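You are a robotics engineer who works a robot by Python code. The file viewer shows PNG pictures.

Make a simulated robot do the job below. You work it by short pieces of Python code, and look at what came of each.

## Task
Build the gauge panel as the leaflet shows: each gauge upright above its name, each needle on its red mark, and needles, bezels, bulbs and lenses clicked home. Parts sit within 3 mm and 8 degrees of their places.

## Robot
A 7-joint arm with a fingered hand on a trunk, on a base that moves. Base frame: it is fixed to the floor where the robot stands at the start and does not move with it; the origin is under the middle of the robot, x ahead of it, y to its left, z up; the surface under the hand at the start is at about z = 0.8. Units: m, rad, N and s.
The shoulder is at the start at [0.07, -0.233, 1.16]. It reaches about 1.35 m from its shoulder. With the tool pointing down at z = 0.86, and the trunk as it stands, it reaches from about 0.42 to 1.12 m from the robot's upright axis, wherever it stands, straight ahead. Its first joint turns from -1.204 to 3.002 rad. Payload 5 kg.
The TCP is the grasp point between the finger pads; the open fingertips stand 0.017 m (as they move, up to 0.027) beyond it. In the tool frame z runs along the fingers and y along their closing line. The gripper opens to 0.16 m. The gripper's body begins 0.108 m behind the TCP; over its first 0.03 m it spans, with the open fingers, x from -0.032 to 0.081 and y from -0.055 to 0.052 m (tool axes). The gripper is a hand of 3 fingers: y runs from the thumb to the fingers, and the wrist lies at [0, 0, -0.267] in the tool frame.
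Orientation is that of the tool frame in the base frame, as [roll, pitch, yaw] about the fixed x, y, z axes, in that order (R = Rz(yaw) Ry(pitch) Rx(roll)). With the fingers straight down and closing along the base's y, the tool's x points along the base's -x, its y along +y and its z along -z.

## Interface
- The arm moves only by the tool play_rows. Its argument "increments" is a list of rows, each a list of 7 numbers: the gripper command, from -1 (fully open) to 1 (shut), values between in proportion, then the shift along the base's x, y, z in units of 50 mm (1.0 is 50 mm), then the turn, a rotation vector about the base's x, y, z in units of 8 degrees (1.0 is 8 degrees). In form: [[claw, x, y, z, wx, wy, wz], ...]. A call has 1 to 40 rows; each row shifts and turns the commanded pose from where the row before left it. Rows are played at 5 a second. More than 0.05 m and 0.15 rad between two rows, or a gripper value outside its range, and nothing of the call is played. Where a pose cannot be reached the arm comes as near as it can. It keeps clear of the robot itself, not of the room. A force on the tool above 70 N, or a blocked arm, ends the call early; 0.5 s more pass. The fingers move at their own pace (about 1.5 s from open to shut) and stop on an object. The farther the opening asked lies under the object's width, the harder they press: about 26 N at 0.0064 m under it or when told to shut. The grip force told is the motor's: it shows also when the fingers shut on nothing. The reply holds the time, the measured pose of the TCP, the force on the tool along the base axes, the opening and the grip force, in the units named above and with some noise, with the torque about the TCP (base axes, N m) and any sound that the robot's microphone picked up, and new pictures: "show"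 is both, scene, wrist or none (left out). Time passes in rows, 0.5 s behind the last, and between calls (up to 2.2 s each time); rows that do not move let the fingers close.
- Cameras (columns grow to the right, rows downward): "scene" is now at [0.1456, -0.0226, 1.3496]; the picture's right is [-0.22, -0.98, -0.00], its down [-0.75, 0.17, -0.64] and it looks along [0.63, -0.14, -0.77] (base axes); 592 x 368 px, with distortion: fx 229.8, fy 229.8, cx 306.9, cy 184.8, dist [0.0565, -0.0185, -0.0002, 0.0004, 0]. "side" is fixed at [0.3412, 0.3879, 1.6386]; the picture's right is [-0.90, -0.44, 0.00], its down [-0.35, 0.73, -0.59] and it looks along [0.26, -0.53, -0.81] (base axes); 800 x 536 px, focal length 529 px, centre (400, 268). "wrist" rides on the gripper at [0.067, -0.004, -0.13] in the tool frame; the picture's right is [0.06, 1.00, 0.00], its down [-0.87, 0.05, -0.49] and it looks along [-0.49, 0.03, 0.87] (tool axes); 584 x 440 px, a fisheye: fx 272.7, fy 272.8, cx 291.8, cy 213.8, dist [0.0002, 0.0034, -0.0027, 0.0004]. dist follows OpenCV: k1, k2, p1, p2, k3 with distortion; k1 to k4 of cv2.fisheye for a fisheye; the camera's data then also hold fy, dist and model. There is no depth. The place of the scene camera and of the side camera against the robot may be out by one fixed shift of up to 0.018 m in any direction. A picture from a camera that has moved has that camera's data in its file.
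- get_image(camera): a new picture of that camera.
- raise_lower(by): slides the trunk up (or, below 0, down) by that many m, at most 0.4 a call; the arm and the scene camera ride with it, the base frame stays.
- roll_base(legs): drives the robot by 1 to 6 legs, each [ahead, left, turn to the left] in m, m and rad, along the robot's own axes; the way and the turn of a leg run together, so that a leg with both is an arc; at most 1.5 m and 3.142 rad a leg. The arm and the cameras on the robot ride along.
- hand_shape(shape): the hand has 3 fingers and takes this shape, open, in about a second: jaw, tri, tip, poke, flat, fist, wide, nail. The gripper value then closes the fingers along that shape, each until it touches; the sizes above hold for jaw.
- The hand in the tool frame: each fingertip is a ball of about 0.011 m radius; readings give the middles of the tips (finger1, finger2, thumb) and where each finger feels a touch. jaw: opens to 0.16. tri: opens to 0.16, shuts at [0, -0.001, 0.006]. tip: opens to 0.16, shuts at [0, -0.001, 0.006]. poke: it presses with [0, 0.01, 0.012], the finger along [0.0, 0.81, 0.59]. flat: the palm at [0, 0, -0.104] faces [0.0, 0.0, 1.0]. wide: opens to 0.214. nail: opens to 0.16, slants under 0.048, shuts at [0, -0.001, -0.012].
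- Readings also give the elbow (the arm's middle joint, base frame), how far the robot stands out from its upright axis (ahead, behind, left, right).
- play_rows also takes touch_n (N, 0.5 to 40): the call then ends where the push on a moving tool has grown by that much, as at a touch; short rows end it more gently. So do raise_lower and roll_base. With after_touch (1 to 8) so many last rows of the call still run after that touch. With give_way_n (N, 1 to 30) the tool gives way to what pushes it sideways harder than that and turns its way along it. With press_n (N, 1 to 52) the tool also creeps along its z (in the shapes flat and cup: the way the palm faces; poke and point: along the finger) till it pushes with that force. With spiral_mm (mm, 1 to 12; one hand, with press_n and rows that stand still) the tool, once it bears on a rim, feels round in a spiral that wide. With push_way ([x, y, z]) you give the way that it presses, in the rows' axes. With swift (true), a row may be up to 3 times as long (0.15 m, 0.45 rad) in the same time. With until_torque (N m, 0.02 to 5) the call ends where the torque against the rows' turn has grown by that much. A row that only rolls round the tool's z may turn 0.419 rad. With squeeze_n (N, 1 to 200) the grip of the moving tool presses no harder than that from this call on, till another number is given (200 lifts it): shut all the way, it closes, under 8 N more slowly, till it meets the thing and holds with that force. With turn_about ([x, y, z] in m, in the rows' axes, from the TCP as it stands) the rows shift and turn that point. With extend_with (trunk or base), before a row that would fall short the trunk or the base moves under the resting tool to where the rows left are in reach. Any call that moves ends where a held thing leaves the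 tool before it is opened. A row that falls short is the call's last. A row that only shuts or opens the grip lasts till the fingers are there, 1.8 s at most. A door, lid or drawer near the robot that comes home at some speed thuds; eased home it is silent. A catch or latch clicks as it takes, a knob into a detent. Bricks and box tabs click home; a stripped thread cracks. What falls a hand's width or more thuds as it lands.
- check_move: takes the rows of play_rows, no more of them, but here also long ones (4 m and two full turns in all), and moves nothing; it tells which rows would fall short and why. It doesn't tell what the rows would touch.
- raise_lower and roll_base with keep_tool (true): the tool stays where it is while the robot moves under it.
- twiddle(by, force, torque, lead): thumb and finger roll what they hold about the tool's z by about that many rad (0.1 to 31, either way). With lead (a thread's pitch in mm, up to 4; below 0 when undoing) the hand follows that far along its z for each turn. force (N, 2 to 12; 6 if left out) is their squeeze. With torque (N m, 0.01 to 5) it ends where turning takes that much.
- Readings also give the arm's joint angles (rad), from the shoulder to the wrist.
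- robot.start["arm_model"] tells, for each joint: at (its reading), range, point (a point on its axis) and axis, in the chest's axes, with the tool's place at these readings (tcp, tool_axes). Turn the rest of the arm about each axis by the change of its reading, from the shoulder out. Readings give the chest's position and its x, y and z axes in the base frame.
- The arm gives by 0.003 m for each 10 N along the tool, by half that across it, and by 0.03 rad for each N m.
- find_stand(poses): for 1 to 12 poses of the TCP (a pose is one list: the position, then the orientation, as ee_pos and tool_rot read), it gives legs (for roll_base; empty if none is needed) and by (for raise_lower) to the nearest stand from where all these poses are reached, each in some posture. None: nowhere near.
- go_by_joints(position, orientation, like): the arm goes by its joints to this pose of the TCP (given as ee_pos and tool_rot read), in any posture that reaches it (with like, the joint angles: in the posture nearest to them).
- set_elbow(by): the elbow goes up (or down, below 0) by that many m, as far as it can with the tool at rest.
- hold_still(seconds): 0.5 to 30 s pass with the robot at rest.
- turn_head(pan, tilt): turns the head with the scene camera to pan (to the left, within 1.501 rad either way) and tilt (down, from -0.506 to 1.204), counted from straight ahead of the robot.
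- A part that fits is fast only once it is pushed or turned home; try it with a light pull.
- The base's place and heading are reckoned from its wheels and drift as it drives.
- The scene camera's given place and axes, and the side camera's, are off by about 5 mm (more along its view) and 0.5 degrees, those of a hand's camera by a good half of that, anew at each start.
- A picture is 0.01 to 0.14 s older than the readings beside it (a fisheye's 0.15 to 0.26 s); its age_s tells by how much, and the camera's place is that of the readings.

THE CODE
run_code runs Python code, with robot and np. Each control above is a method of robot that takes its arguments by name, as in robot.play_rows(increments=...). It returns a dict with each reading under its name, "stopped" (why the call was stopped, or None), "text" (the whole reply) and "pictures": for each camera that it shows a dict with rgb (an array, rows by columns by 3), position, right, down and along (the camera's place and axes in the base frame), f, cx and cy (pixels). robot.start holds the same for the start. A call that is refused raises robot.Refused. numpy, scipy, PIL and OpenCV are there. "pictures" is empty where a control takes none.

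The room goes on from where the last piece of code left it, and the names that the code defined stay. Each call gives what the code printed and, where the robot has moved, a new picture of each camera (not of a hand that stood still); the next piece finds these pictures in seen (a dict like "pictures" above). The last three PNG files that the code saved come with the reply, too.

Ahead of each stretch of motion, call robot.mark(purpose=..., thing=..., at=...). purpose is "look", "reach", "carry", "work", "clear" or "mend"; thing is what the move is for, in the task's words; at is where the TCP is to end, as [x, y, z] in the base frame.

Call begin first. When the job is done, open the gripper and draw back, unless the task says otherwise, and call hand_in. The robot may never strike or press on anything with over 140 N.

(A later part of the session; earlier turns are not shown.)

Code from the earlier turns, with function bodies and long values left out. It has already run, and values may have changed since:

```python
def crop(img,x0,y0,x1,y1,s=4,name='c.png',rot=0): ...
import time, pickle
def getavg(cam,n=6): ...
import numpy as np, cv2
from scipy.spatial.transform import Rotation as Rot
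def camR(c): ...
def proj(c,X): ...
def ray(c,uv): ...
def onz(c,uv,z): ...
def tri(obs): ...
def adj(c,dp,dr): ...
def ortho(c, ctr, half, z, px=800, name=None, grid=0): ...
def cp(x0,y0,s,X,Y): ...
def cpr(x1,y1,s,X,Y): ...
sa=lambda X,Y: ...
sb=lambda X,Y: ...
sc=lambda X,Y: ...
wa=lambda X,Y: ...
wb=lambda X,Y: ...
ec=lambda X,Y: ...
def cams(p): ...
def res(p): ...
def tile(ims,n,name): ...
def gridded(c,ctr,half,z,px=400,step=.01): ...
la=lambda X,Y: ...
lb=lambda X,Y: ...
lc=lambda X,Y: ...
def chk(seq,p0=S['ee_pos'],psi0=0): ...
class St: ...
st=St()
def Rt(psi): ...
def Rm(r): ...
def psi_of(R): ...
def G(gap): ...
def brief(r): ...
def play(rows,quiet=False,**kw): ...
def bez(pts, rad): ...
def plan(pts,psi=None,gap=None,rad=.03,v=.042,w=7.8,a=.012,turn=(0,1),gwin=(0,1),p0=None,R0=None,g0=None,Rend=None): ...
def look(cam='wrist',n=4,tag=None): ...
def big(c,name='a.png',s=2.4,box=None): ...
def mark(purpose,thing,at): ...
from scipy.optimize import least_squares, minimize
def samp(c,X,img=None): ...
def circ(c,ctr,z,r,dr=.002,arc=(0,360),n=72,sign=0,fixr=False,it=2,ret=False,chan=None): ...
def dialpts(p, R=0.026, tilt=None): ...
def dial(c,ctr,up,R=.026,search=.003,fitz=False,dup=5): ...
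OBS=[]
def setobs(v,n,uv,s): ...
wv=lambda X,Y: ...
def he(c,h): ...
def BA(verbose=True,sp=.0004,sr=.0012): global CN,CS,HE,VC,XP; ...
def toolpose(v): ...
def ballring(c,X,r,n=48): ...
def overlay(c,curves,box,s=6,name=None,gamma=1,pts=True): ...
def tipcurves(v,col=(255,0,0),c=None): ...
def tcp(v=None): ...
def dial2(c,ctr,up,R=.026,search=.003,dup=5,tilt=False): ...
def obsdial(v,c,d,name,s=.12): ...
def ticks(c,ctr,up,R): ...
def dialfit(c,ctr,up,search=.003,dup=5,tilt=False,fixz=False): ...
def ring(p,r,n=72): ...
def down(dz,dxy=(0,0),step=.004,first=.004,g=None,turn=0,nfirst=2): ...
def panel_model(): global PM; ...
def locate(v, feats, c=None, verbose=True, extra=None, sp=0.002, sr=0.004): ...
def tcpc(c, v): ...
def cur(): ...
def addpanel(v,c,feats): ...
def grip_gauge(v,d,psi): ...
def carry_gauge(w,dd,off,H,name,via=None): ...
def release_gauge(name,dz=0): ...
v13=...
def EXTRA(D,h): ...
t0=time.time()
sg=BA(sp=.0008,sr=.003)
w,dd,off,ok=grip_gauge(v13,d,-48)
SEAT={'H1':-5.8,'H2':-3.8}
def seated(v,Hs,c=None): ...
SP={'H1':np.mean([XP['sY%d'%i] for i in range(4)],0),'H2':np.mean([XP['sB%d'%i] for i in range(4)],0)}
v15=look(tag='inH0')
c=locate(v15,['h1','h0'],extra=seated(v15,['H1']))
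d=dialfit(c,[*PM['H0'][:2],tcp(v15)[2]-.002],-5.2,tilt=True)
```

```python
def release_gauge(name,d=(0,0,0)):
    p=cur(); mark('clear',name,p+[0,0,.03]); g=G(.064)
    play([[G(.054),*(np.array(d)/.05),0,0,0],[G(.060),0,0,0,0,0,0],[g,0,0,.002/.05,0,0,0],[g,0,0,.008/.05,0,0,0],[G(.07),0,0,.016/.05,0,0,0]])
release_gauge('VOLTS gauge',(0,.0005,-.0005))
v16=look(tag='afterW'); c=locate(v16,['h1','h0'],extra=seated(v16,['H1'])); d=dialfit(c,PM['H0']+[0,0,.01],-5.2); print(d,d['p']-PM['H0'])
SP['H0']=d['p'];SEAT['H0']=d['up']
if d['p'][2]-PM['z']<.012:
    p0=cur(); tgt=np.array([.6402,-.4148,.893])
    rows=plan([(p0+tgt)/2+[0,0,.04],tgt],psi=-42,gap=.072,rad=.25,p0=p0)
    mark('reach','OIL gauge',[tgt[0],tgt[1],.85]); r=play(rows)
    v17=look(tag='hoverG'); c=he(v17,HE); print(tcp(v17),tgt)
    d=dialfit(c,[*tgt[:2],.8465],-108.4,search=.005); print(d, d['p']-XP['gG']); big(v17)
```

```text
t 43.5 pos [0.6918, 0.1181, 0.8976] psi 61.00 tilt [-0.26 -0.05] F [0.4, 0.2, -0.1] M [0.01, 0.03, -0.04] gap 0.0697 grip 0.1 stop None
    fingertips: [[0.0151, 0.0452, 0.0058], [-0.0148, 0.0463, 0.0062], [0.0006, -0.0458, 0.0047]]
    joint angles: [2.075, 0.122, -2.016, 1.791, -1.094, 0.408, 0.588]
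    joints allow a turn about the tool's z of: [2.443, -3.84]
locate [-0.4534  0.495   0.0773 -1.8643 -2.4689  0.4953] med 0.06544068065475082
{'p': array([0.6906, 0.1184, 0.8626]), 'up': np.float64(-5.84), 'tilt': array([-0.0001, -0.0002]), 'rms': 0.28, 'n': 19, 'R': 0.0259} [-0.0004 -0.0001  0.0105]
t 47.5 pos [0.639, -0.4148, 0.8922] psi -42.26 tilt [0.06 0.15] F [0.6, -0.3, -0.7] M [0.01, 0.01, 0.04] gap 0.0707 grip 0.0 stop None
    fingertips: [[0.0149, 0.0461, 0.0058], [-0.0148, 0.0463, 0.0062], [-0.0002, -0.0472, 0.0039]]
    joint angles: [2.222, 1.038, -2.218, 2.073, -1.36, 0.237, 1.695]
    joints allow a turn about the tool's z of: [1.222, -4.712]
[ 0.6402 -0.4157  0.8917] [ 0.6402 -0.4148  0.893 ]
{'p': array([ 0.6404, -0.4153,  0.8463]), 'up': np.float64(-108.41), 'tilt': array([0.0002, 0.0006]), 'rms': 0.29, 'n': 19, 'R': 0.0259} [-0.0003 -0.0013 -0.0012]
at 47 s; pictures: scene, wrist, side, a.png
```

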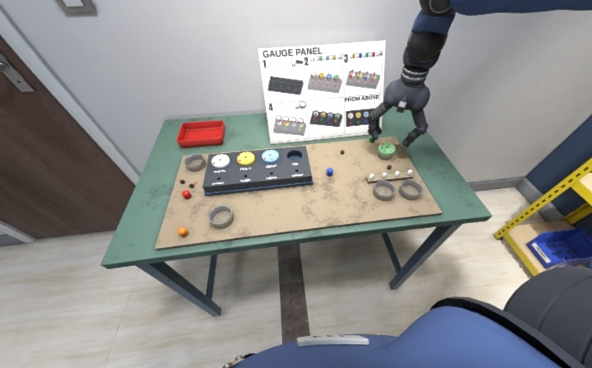

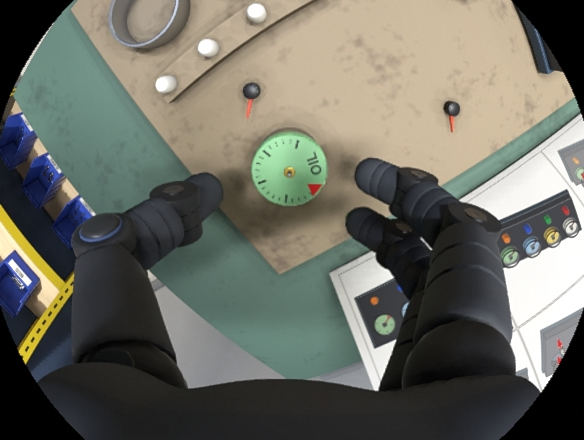

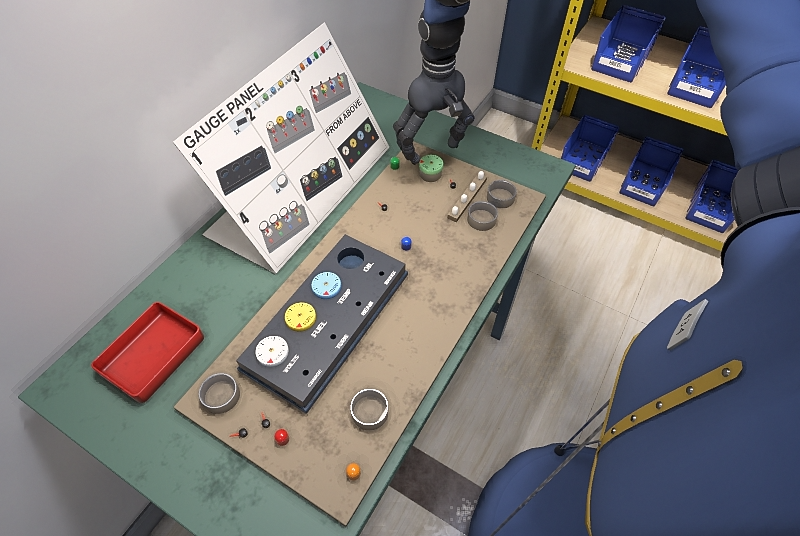

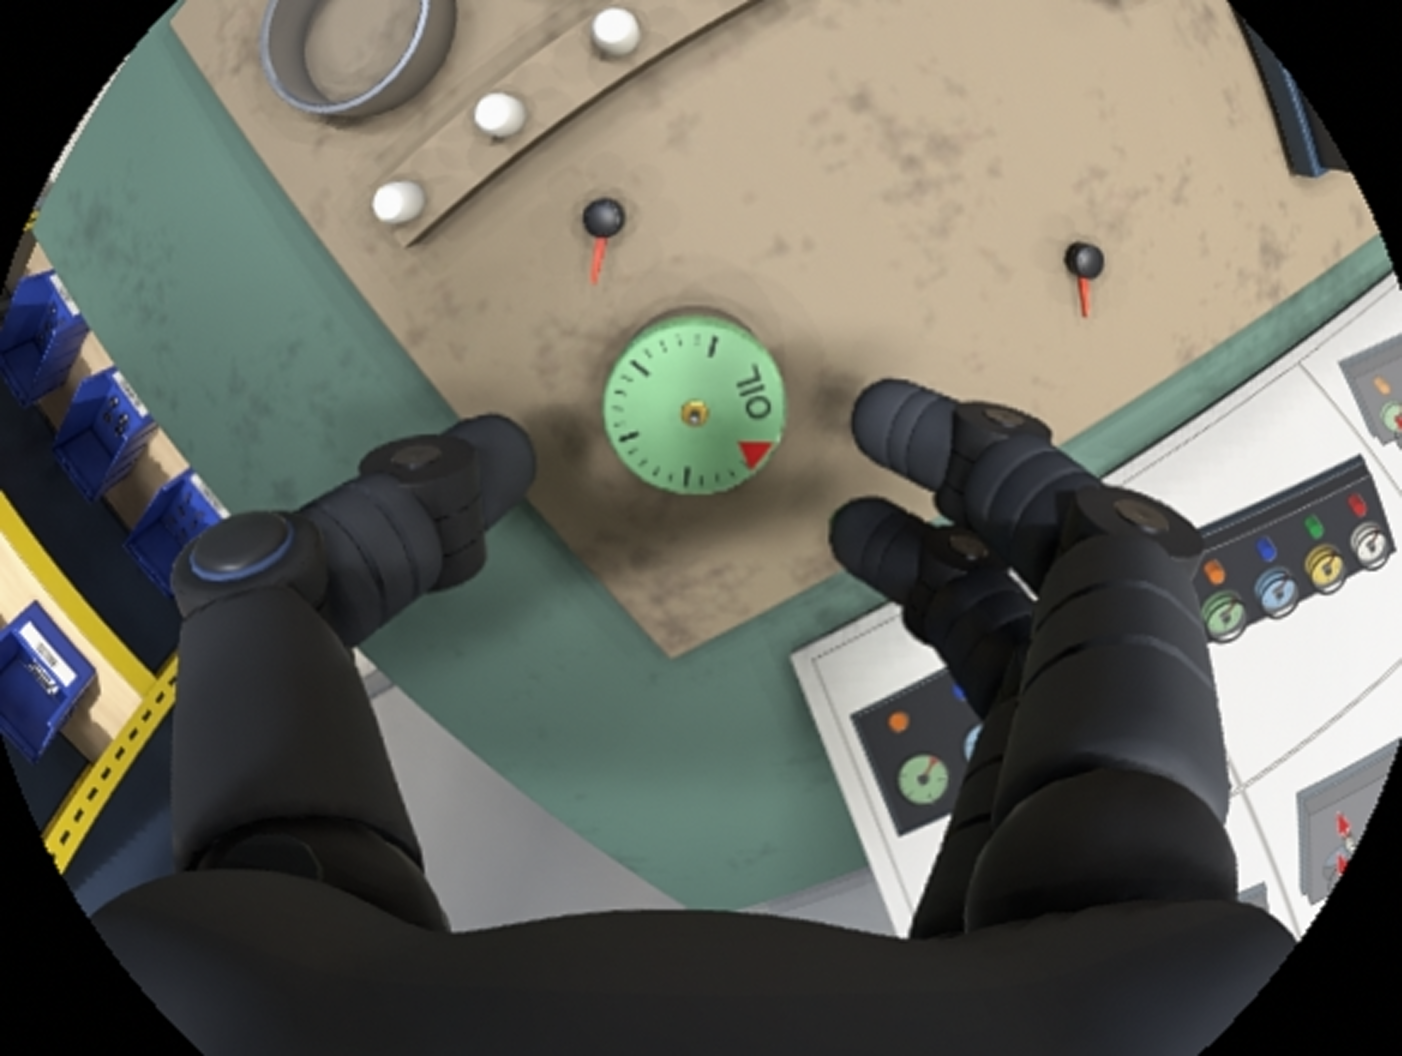

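```python
w,dd,off,ok=grip_gauge(v17,d,-42); vheldG=w
if ok:
    v18=carry_gauge(w,dd,off,'H3','OIL gauge'); big(v18)
```

```text
t 50.2 pos [0.6392, -0.4153, 0.851] psi -41.75 tilt [-0.21 -0.32] F [0.1, -0.4, -0.1] M [-0.01, 0.01, 0.01] gap 0.0448 grip 11.9 stop None
    mean force: [-0.14, 0.03, 0.35]
    fingertips: [[0.0147, 0.0325, 0.0062], [-0.0154, 0.0317, 0.0063], [-0.0005, -0.0334, 0.0047]]
    touch: [[0.011, 0.0252, 0.006], [-0.0116, 0.0242, 0.0074], [-0.0006, -0.0236, 0.005]]
    joint angles: [2.176, 1.03, -2.251, 2.073, -1.311, 0.185, 1.691]
    joints allow a turn about the tool's z of: [1.222, -4.712]
{'p': array([ 0.6403, -0.4147,  0.8472]), 'up': np.float64(-108.28), 'tilt': array([0.0002, 0.0006]), 'rms': 0.22, 'n': 19, 'R': 0.0259} in tool [0.0013 0.0012 0.0028] tilt [0.2815 0.5627]
t 54.3 pos [0.6699, -0.1067, 0.8975] psi 61.05 tilt [ 0.03 -0.02] F [0.0, 0.3, -2.0] M [-0.02, 0.0, -0.02] gap 0.0445 grip 11.6 stop None
    fingertips: [[0.0147, 0.0325, 0.0062], [-0.0154, 0.0317, 0.0063], [0.0001, -0.0333, 0.0054]]
    touch: [[0.0106, 0.0263, 0.0054], [-0.012, 0.0242, 0.0068], [-0.0005, -0.0243, 0.005]]
    joint angles: [2.129, 0.504, -2.1, 2.049, -1.141, 0.316, 0.419]
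    joints allow a turn about the tool's z of: [2.618, -3.491]
at 54 s; pictures: scene, wrist, side, a.png
```

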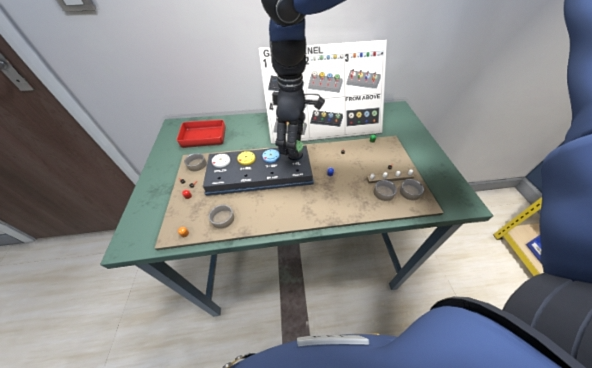

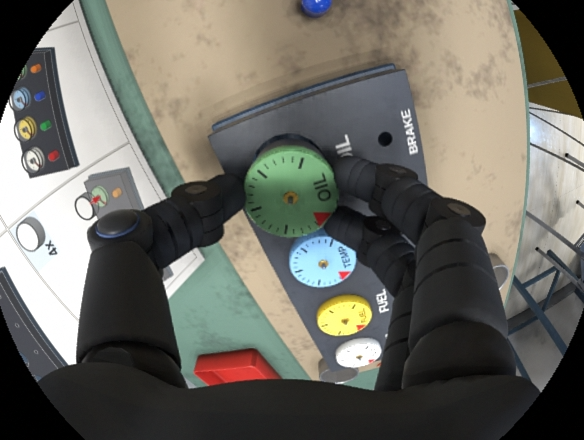

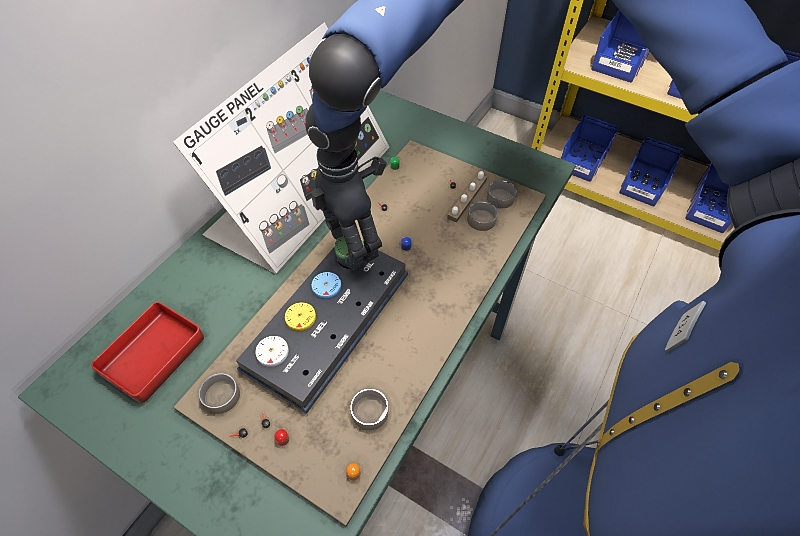

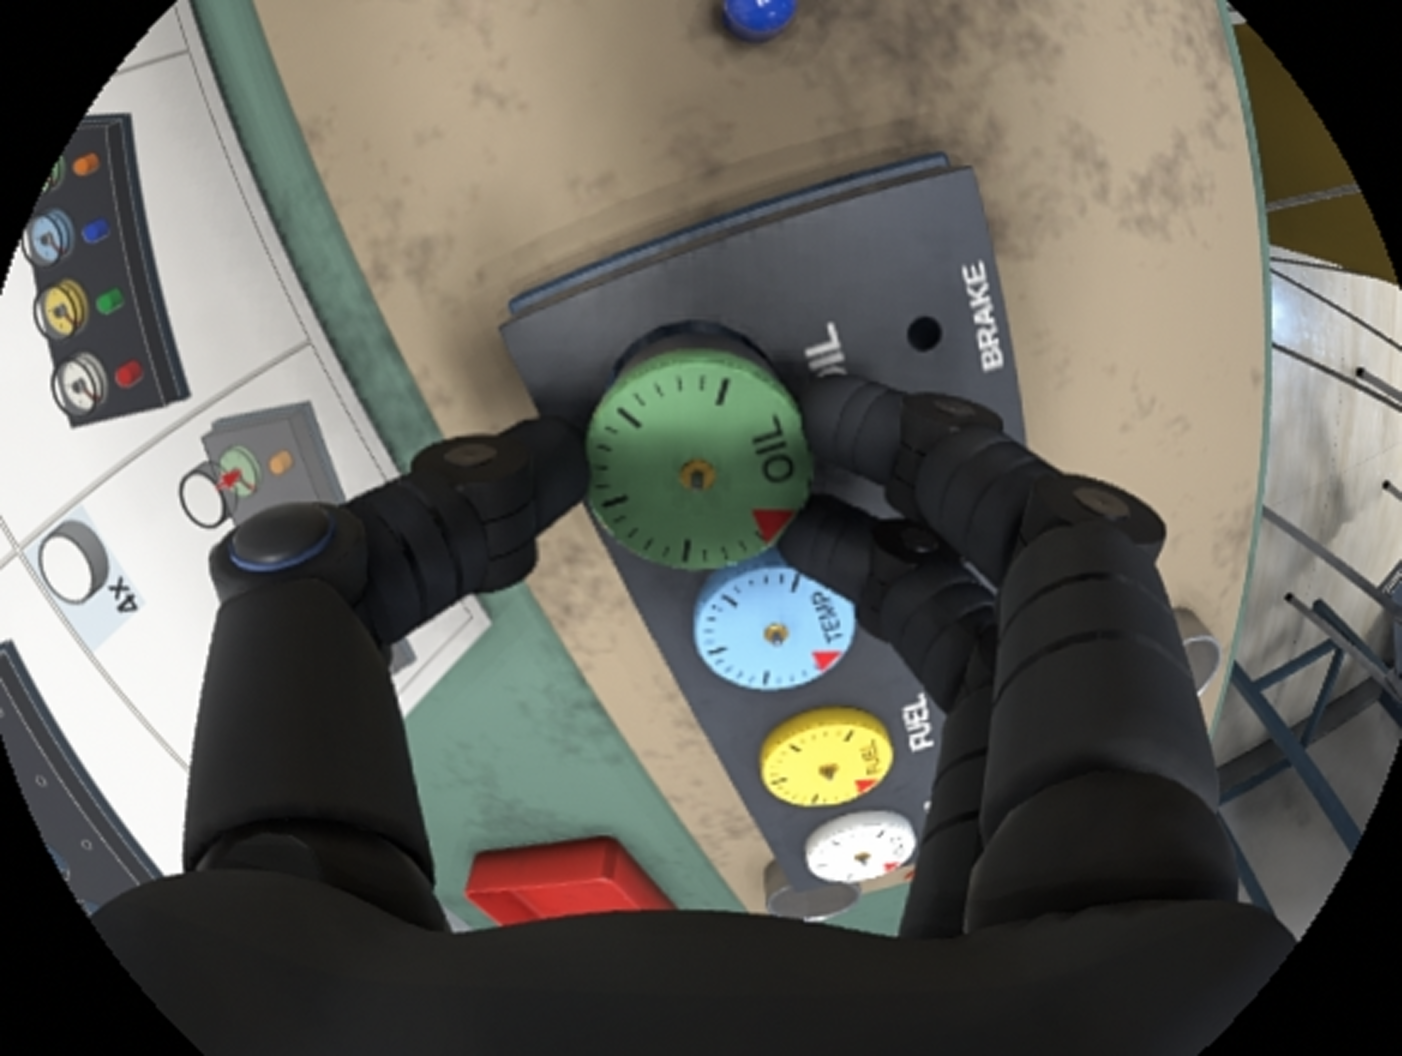

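```python
ex=seated(v18,['H2'])+[(XP['pFR'],wv(499,326),.5),(XP['pNR'],wv(972,167),.5)]
c=locate(v18,['h3'],extra=ex); print([np.round(proj(c,X)[0]-uv,2) for X,uv,s in ex])
dt=dialfit(c,[*PM['H3'][:2],tcp(v18)[2]-.003],-5.2,tilt=True); print(dt,dt['p']-PM['H3']); d=dialfit(c,dt['p'],-5.2); print(d,d['p']-PM['H3'],tcpc(c,v18)[0])
foot=dt['p']+Rot.from_rotvec([*np.radians(dt['tilt']),0]).apply([0,0,-.035]); e=(PM['H3']-(foot+d['p'])/2)[:2]; print(e)
if np.linalg.norm(e)<.003:
    r=play(down(tcpc(c,v18)[0][2]-.8725,e,step=.004),touch_n=7)
    v19=look(tag='inH3'); c=locate(v19,['h3'],extra=seated(v19,['H2'])); 
    d=dialfit(c,[*PM['H3'][:2],tcp(v19)[2]-.003],-5.2,tilt=True); print(d,d['p']-PM['H3'],tcpc(c,v19)[0])
```

```text
locate [-0.5669  1.2207  0.0231 -0.9178  0.7692  0.4078] med 0.048676964027886696
[array([ 0.02, -0.03]), array([-0.04, -0.01]), array([-0.04,  0.02]), array([0.04, 0.  ]), array([-0.25,  0.35]), array([-0.2 ,  0.14])]
{'p': array([ 0.6689, -0.1073,  0.8936]), 'up': np.float64(-5.74), 'tilt': array([-0.8966,  0.2156]), 'rms': 0.26, 'n': 19, 'R': 0.0259} [-0.0009  0.0011  0.0415]
{'p': array([ 0.6691, -0.107 ,  0.8929]), 'up': np.float64(-5.69), 'tilt': array([-0.0008, -0.    ]), 'rms': 0.28, 'n': 19, 'R': 0.0259} [-0.0007  0.0013  0.0408] [ 0.6707 -0.1066  0.896 ]
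[ 0.0009 -0.0009]
t 55.8 pos [0.6707, -0.1082, 0.8883] psi 61.05 tilt [ 0.03 -0.02] F [-0.9, -0.3, -2.0] M [0.02, 0.04, -0.02] gap 0.0447 grip 11.8 stop stopped in row 5: the force on the tool changed by as much as was asked; the commanded pose now lies on the row's line, as far along as the tool got
    fingertips: [[0.0147, 0.0325, 0.0062], [-0.0154, 0.0317, 0.0063], [-0.0002, -0.033, 0.0047]]
    touch: [[0.0107, 0.0262, 0.006], [-0.0119, 0.0238, 0.007], [-0.0004, -0.024, 0.0044]]
    joint angles: [2.115, 0.506, -2.1, 2.046, -1.141, 0.304, 0.415]
    joints allow a turn about the tool's z of: [2.618, -3.491]
    stopped in row 5: the force on the tool changed by as much as was asked; the commanded pose now lies on the row's line, as far along as the tool got
locate [-1.1254  0.5105  0.4493 -0.4668  1.2744 -1.0708] med 0.07700522165211424
{'p': array([ 0.6704, -0.1074,  0.8854]), 'up': np.float64(-6.04), 'tilt': array([-2.1941,  0.6729]), 'rms': 0.28, 'n': 19, 'R': 0.0259} [0.0006 0.001  0.0333] [ 0.6723 -0.1069  0.8879]
at 56 s; pictures: scene, wrist, side
```

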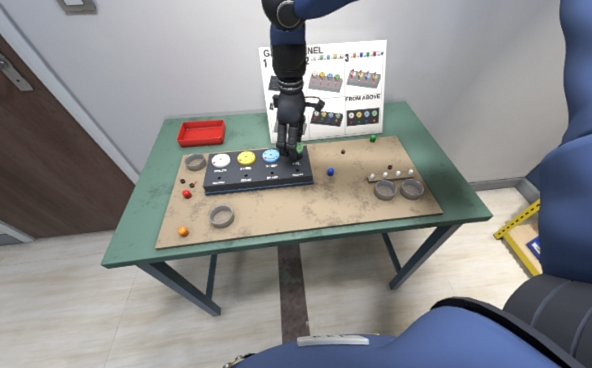

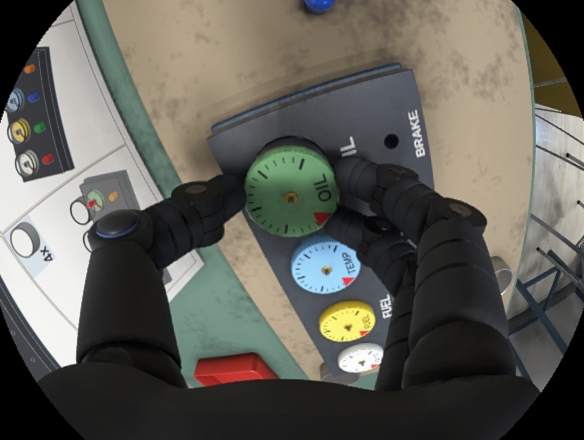

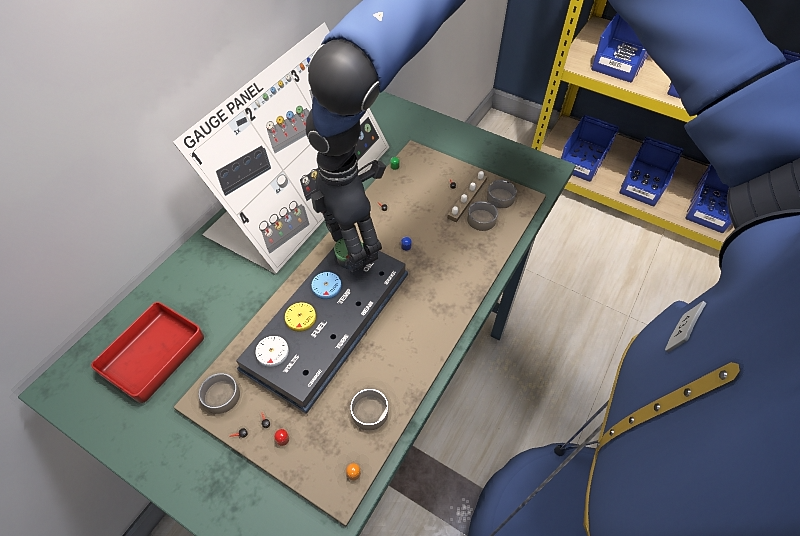

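```python
r=play(down(.0152,(-.0005,-.0005),step=.003,first=.002),touch_n=7)
v19=look(tag='inH3'); c=locate(v19,['h3'],extra=seated(v19,['H2'])); 
d=dialfit(c,[*PM['H3'][:2],tcp(v19)[2]-.003],-5.2,tilt=True); print(d,d['p']-PM['H3'],tcpc(c,v19)[0])
if d['p'][2]-PM['z']<.022:
    release_gauge('OIL gauge',(0,0,-.0005))
    v20=look(tag='afterG'); c=locate(v20,['h3'],extra=seated(v20,['H2'])); d=dialfit(c,PM['H3']+[0,0,.01],-5.2); print(d,d['p']-PM['H3'])
    SP['H3']=d['p'];SEAT['H3']=d['up']
c13=VC[-1]
big(v13,'a.png',9,(100,70,250,220))
big(v17,'b.png',9,(140,0,290,130))
```

```text
t 57.5 pos [0.6709, -0.1074, 0.8747] psi 61.05 tilt [ 0.03 -0.02] F [-0.2, -0.5, 0.4] M [0.0, -0.01, 0.01] gap 0.0447 grip 11.7 stop None
    fingertips: [[0.0147, 0.0325, 0.0062], [-0.0154, 0.0317, 0.0063], [-0.0002, -0.033, 0.0047]]
    touch: [[0.0114, 0.0263, 0.0056], [-0.0121, 0.0256, 0.0061], [0.0001, -0.0238, 0.0043]]
    joint angles: [2.094, 0.504, -2.107, 2.046, -1.134, 0.281, 0.415]
    joints allow a turn about the tool's z of: [2.618, -3.491]
locate [-0.3651  1.8674 -0.2284  0.6002  0.4389 -0.6099] med 0.0464964575748487
{'p': array([ 0.6703, -0.1079,  0.8722]), 'up': np.float64(-6.01), 'tilt': array([-1.9337,  0.7949]), 'rms': 0.3, 'n': 19, 'R': 0.0259} [0.0005 0.0004 0.0201] [ 0.6723 -0.1075  0.8747]
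t 59.8 pos [0.6712, -0.108, 0.8986] psi 61.05 tilt [0.14 0.06] F [0.2, 0.5, -0.2] M [0.02, 0.0, -0.02] gap 0.0698 grip 0.1 stop None
    fingertips: [[0.0144, 0.0447, 0.0059], [-0.0146, 0.045, 0.0054], [0.0003, -0.048, 0.0045]]
    joint angles: [2.122, 0.511, -2.086, 2.047, -1.157, 0.316, 0.412]
    joints allow a turn about the tool's z of: [2.618, -3.491]
locate [-1.6905  0.411   0.8937  2.4234  0.0722  0.5379] med 0.05817405717944675
{'p': array([ 0.6695, -0.1085,  0.8623]), 'up': np.float64(-6.88), 'tilt': array([-0.0002,  0.0002]), 'rms': 0.24, 'n': 19, 'R': 0.0259} [-0.0003 -0.0002  0.0102]
at 60 s; pictures: scene, wrist, side, a.png, b.png
```

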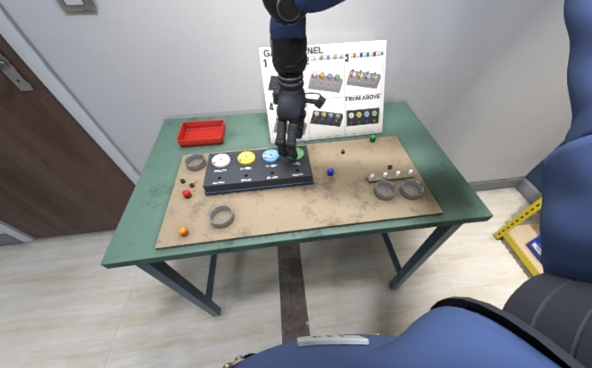

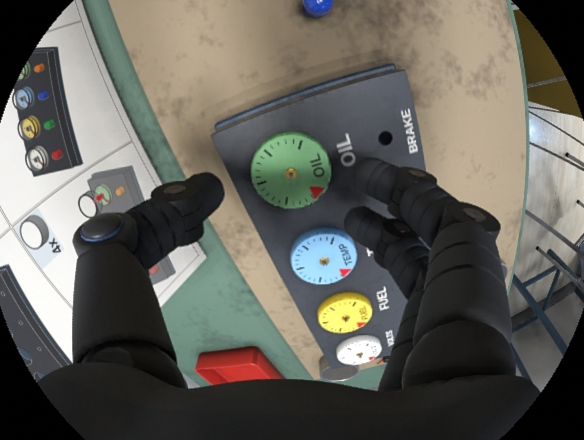

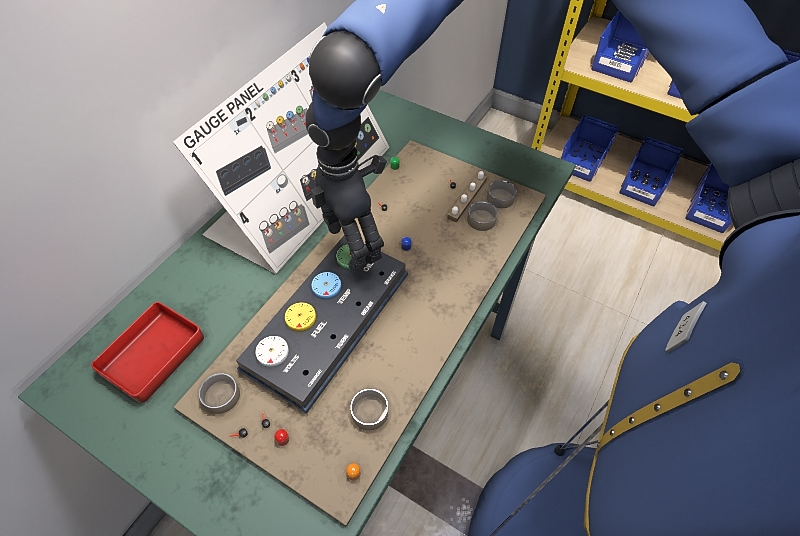

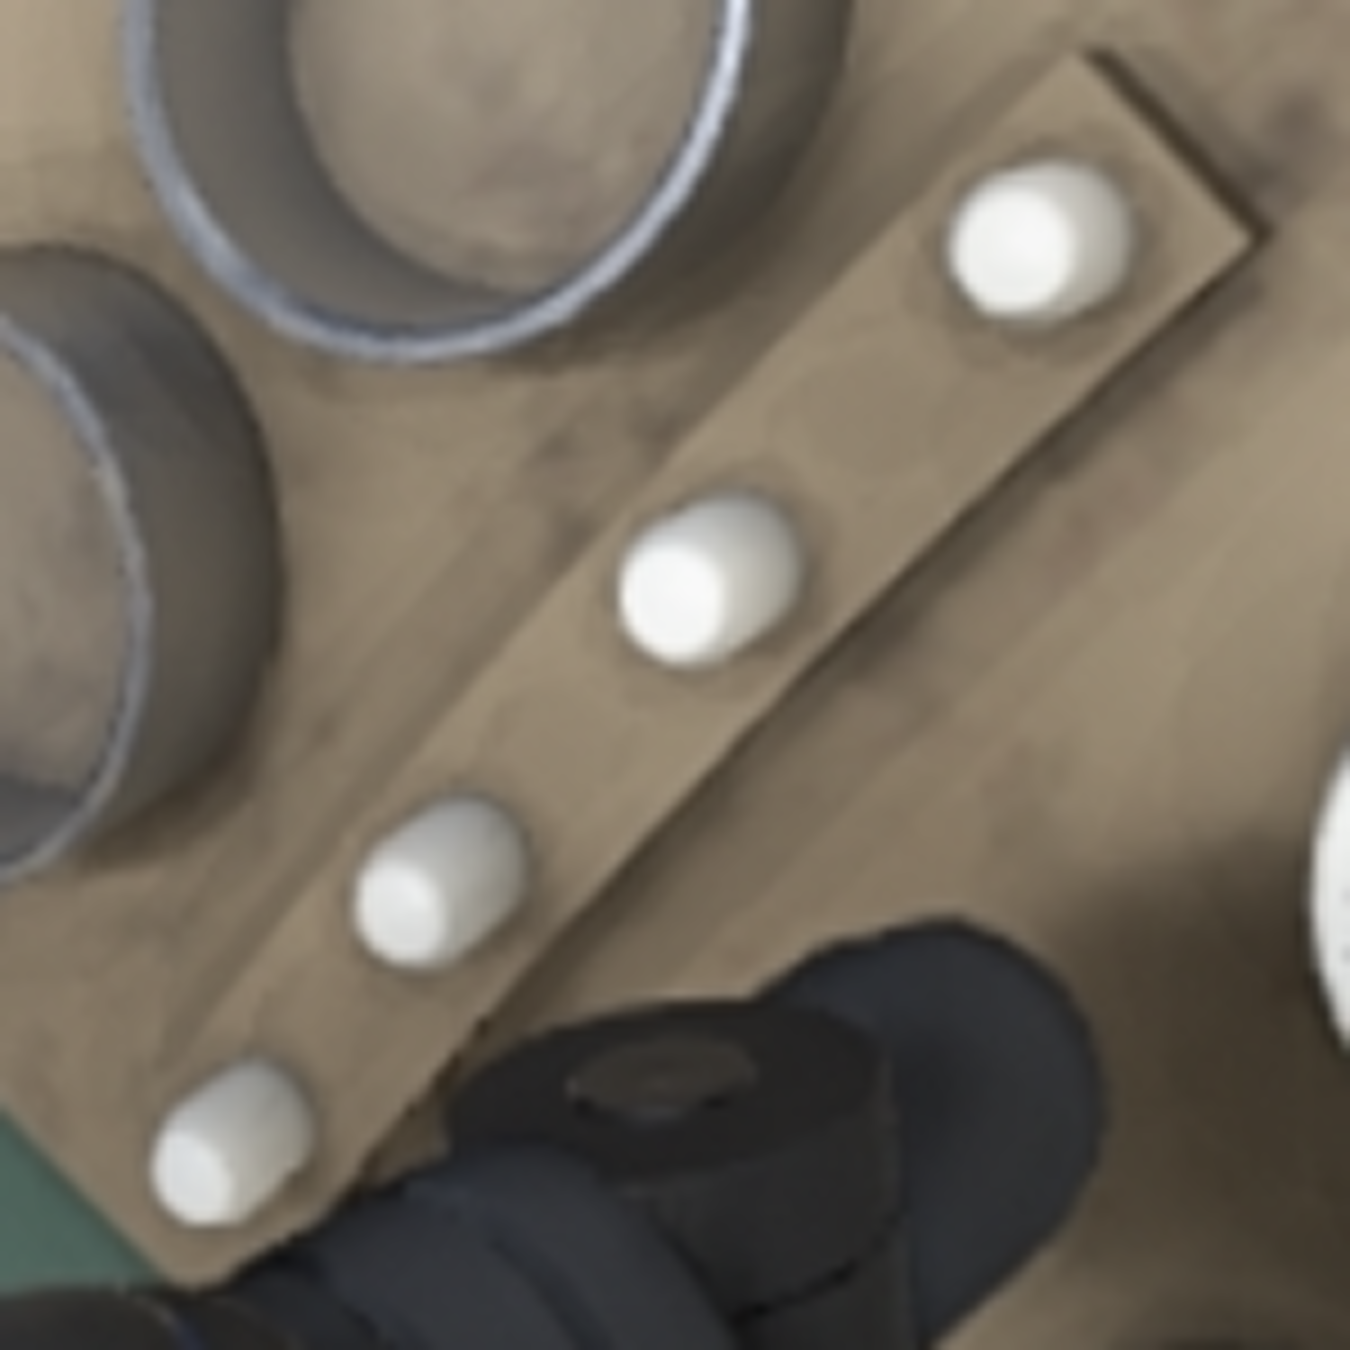

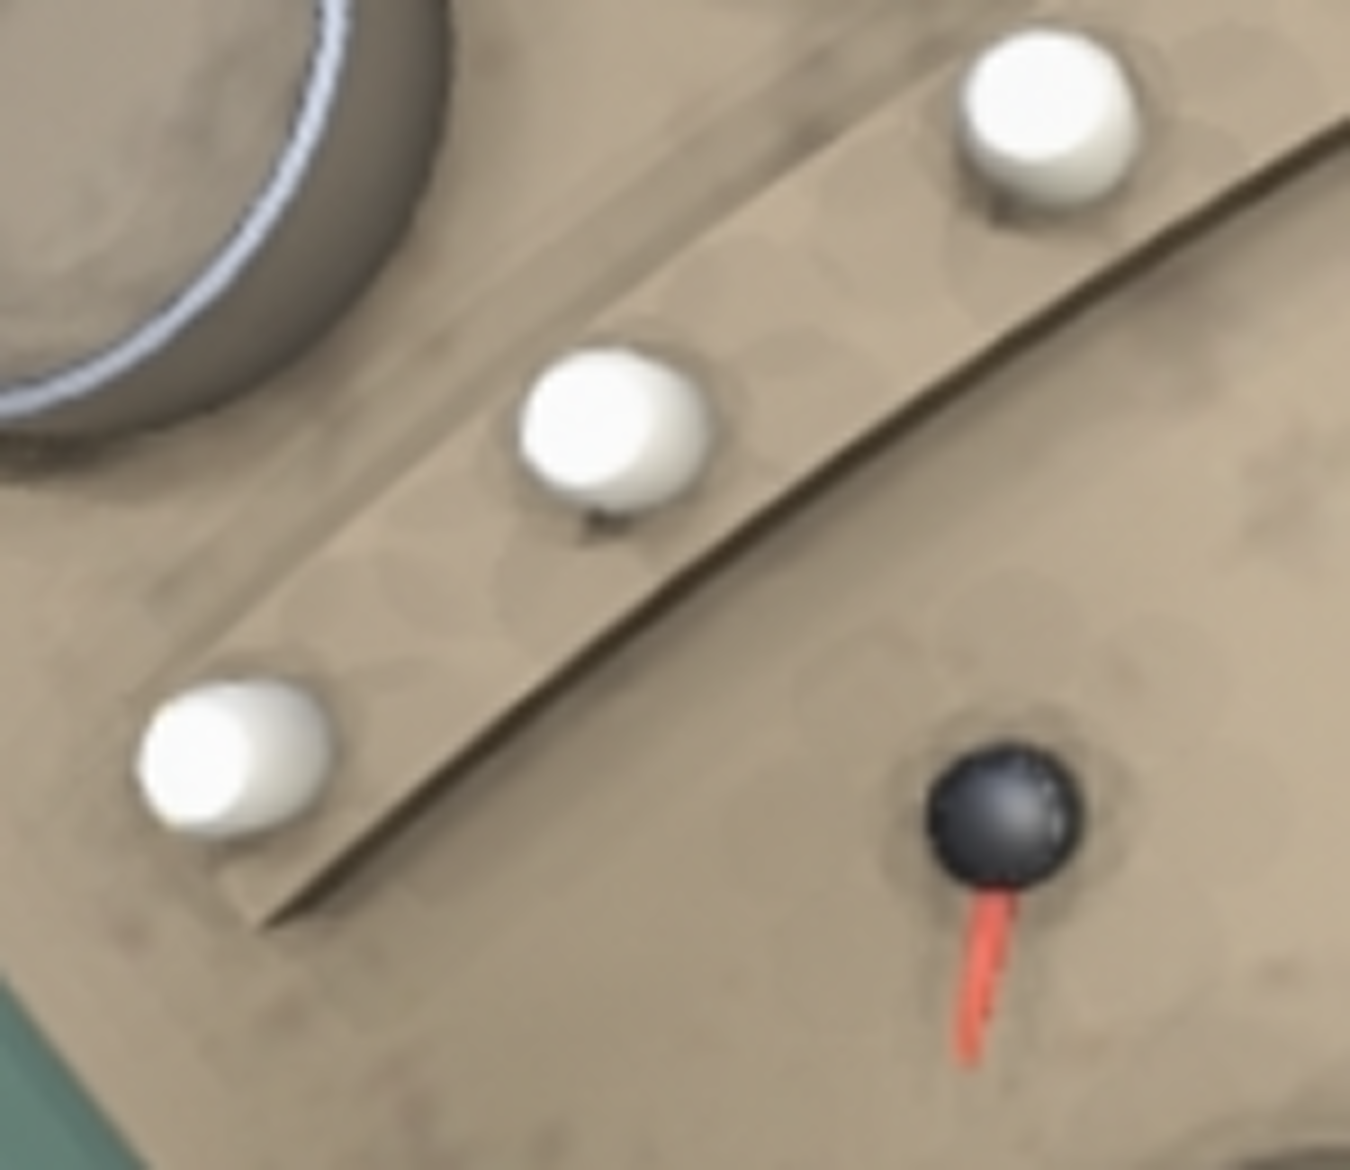

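```python
def pnp(v,ex,sp=.0012,sr=.003,c0=None):
    c0=c0 or he(v,HE)
    s=least_squares(lambda q:np.concatenate([q[:3]/sp,q[3:]/sr]+[(proj(adj(c0,q[:3],q[3:]),X)[0]-uv)/sg for X,uv,sg in ex]),np.zeros(6),loss='soft_l1',x_scale=.001)
    print('pnp',s.x*1000,np.round(s.fun[6:],1)); return adj(c0,s.x[:3],s.x[3:])
c17=pnp(v17,[(XP['gG'],wv(695,413),.3),(XP['n1'],wv(1084,260),.6),(XP['n2'],wv(604,217),.8),(XP['bFR'],wv(671,658),.6),(XP['LBR'],wv(789,653),.6)])
a13=lambda X,Y:cp(100,70,9,X,Y); a17=lambda X,Y:cp(140,0,9,X,Y)
T13=[(1012,253),(672,612),(402,915),(193,1178)];T17=[None,(1035,100),(585,420),(197,770)]; TS=[(751,468),(804,397),(856,324),(905,256)]
BT=[]
for i in range(4):
    o=[(c13,a13(*T13[i])),(CS,sa(*TS[i]))]+([(c17,a17(*T17[i]))] if T17[i] else [])
    BT.append(tri(o)); print(i,BT[-1], tri([o[0],o[-1]]))
print('rack',tri([(c13,a13(1255,235)),(CS,sa(703,512))]),tri([(c13,a13(1085,55)),(CS,sa(760,530))]))
zt=np.mean([b[2] for b in BT])
def cyl(p,r,z0,z1,col=(255,0,0)): return [(ring([p[0],p[1],z0],r,36),col),(ring([p[0],p[1],z1],r,36),col)]
BT=[onz(c13,a13(*T13[i]),zt) for i in range(4)]; print(BT)
cv_=sum([cyl(b,.0066,zt-.016,zt-.002)+[(ring(b,.005,24),(0,0,255))] for b in BT],[])
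overlay(c13,cv_,(100,70,250,220),9,'a.png'); overlay(CS,cv_,(440,160,500,230),16,'b.png');
n2=XP['n2']; ims=[gridded(c17,XP['n2'],.03,.8130,600,.005),gridded(c17,XP['n1'],.03,.8130,600,.005),gridded(VC[2],XP['n1'],.03,.8130,600,.005),gridded(VC[2],XP['lB'],.03,.8116,600,.005)]; tile(ims,2,'c.png');
```

```text
pnp [ 0.1913  0.4352  0.2315  3.1707 -1.4891  1.0497] [-1.1  0.1  0.2  0.4  0.8 -0.5  0.9 -0.9  1.5  0.5]
0 [ 0.5462 -0.3226  0.8374] [ 0.5462 -0.3226  0.8374]
1 [ 0.5426 -0.3628  0.8365] [ 0.5429 -0.3627  0.8387]
2 [ 0.5389 -0.402   0.8377] [ 0.5388 -0.402   0.8382]
3 [ 0.5354 -0.4423  0.8371] [ 0.535  -0.4429  0.8366]
rack [ 0.558  -0.3125  0.8195] [ 0.5372 -0.3108  0.822 ]
[array([ 0.5459, -0.3229,  0.8372]), array([ 0.5428, -0.3634,  0.8372]), array([ 0.5388, -0.4027,  0.8372]), array([ 0.5349, -0.4424,  0.8372])]
at 60 s; pictures: a.png, b.png, c.png
```

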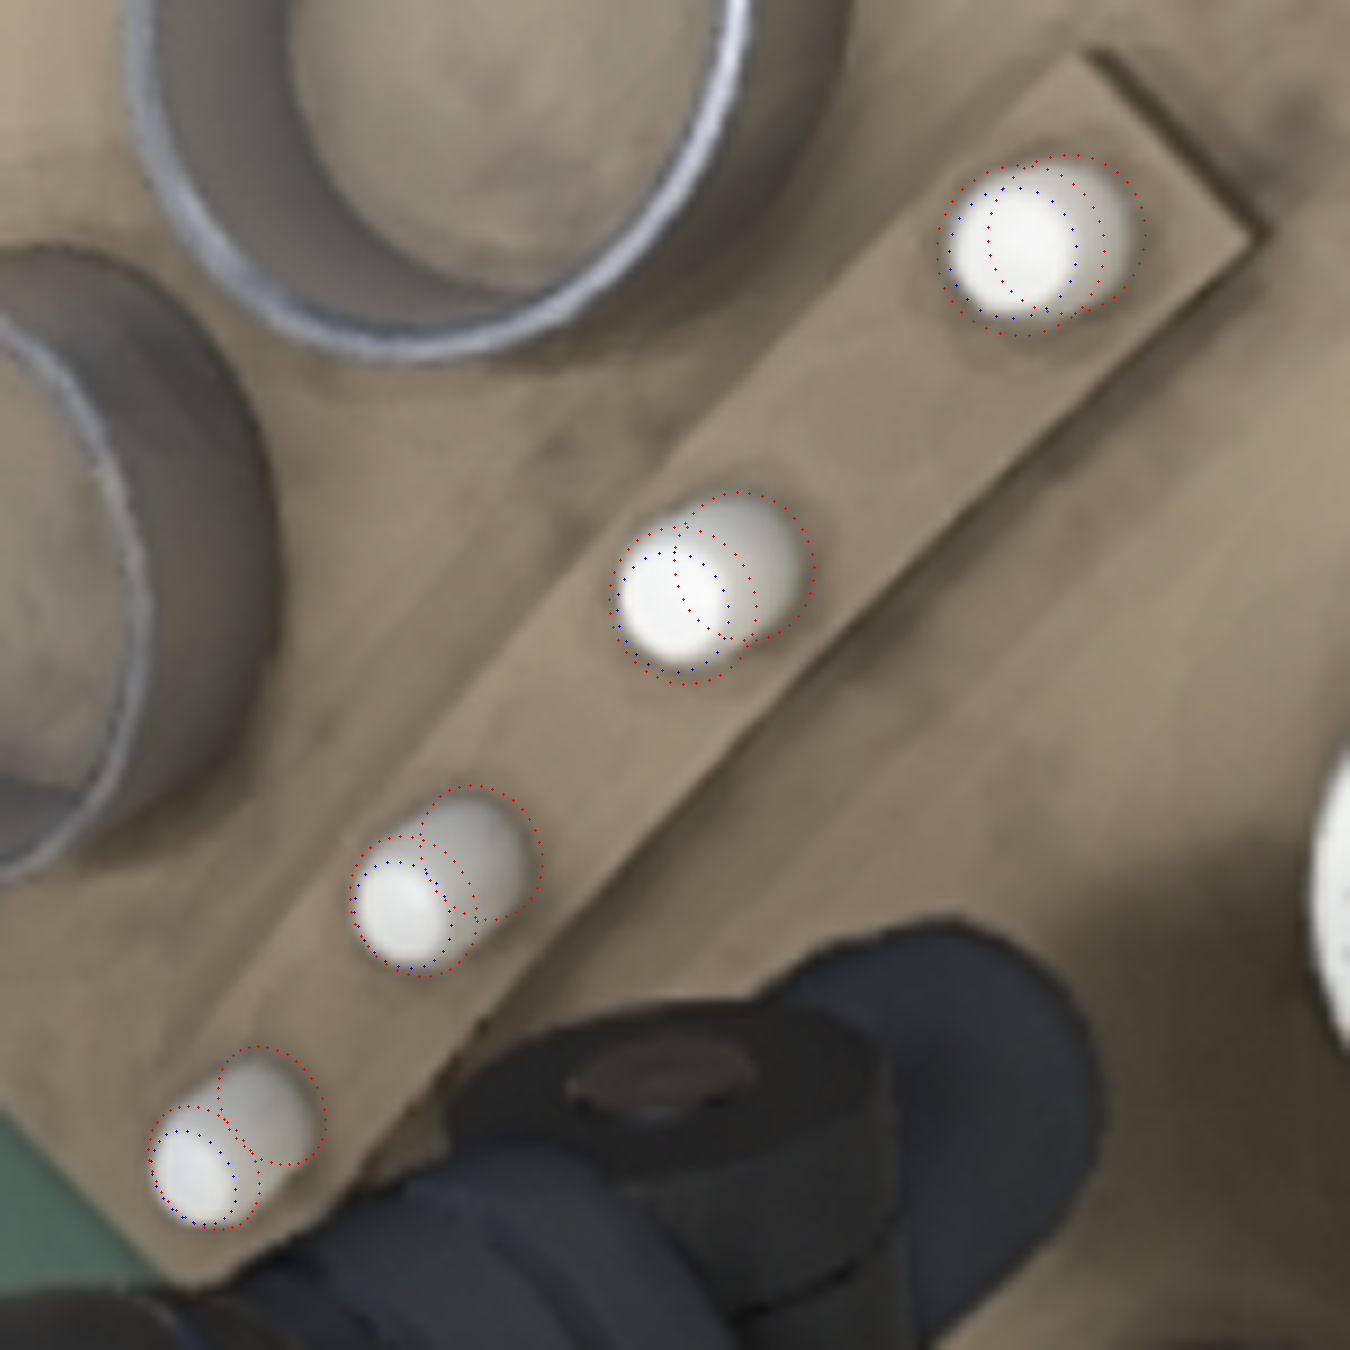

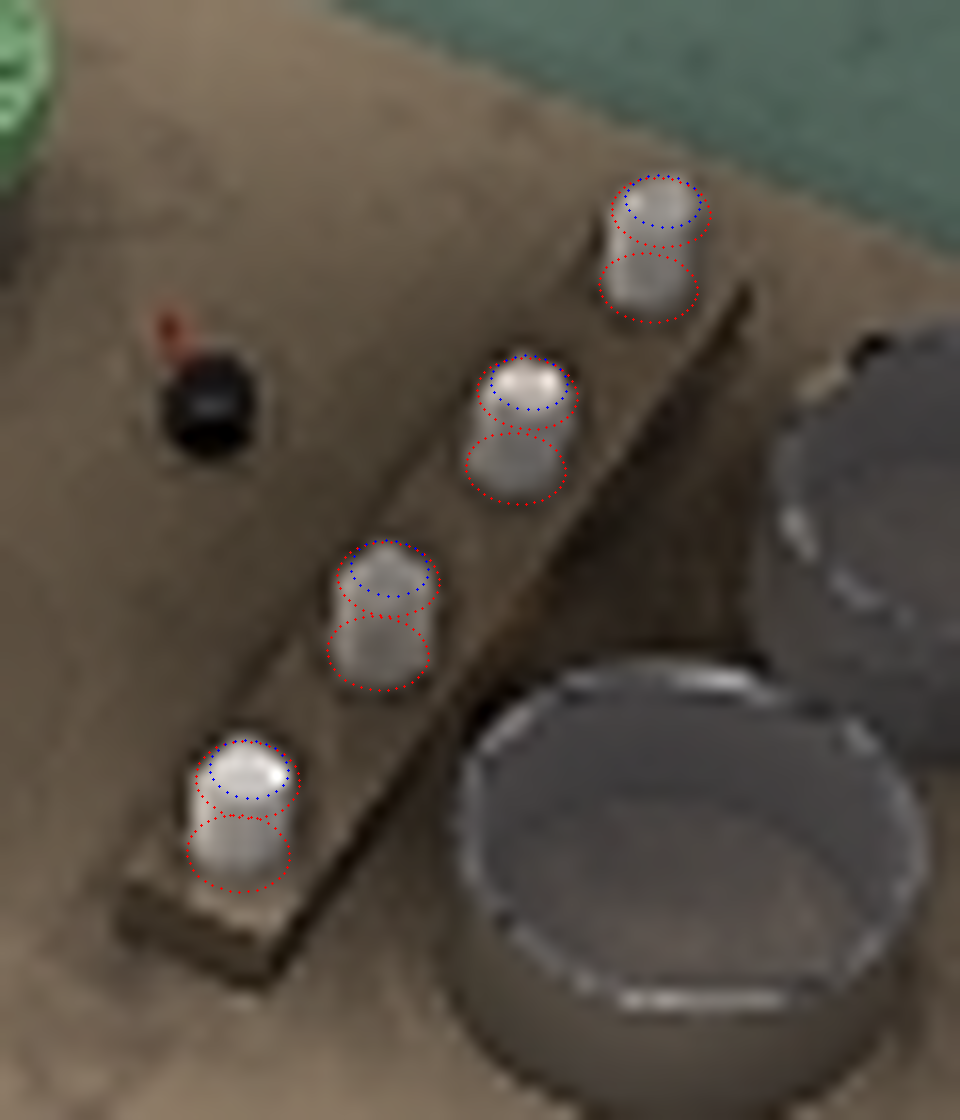

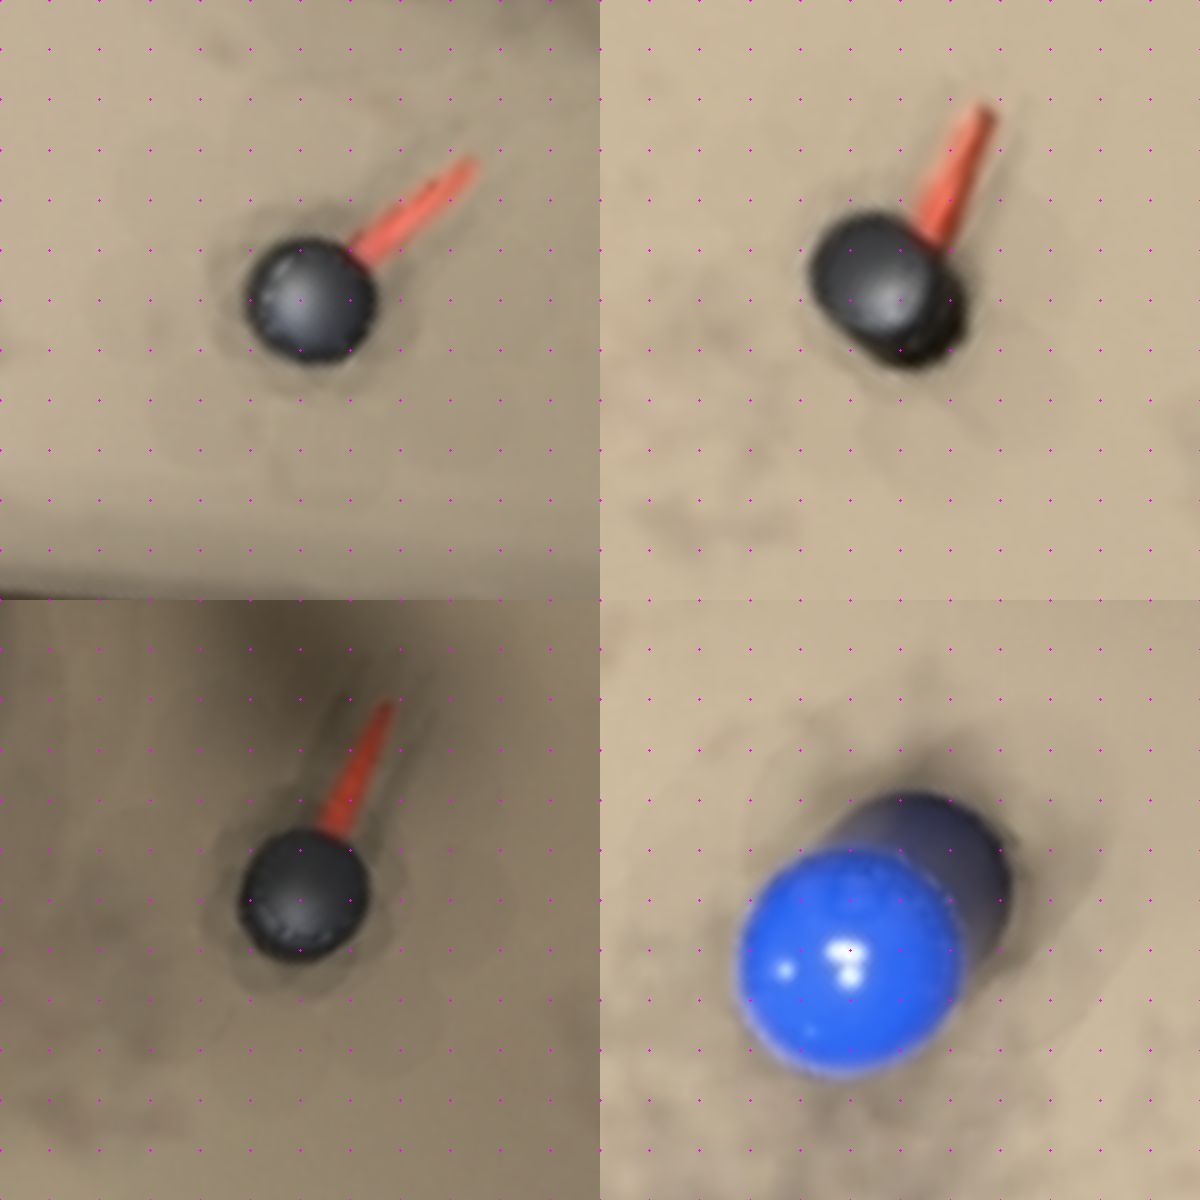

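```python
mark('reach','bulb',[BT[0][0],BT[0][1],.842])
r=robot.hand_shape(shape='tri'); st.r=r; st.g=-1.; brief(r)
p0=cur(); tgt=np.array([BT[0][0],BT[0][1],.872])
rows=plan([[tgt[0]+.012,tgt[1]+.02,.90],tgt],psi=28,gap=.026,rad=.03,p0=p0,gwin=(0,.8))
r=play(rows)
v21=look(tag='hoverb0'); c=he(v21,HE); print(tcp(v21),tgt)
overlay(c,tipcurves(v21)+sum([cyl(b,.006,zt-.016,zt-.002,(0,255,0)) for b in BT],[]),(150,60,450,300),5,'a.png',.7);
```

```text
t 60.7 pos [0.6714, -0.1081, 0.8984] psi 61.05 tilt [0.09 0.08] F [-0.7, -0.7, 0.3] M [0.01, -0.01, 0.0] gap 0.1584 grip 0.0 stop None
    fingertips: [[0.0152, 0.0889, 0.0058], [-0.0154, 0.0884, 0.0072], [-0.0002, -0.0902, 0.006]]
    joint angles: [2.122, 0.511, -2.086, 2.047, -1.157, 0.316, 0.412]
t 63.2 pos [0.5456, -0.3233, 0.8736] psi 28.05 tilt [-0.22  0.05] F [0.0, 0.1, -0.2] M [0.05, 0.04, 0.0] gap 0.0405 grip 0.0 stop None
    fingertips: [[0.0149, 0.0262, 0.0053], [-0.0148, 0.027, 0.0055], [0.0002, -0.0367, 0.0045]]
    joint angles: [2.239, 0.979, -2.227, 2.349, -1.269, 0.195, 0.789]
    joints allow a turn about the tool's z of: [2.094, -3.665]
[ 0.5485 -0.3244  0.8731] [ 0.5459 -0.3229  0.872 ]
at 63 s; pictures: scene, wrist, side, a.png
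```

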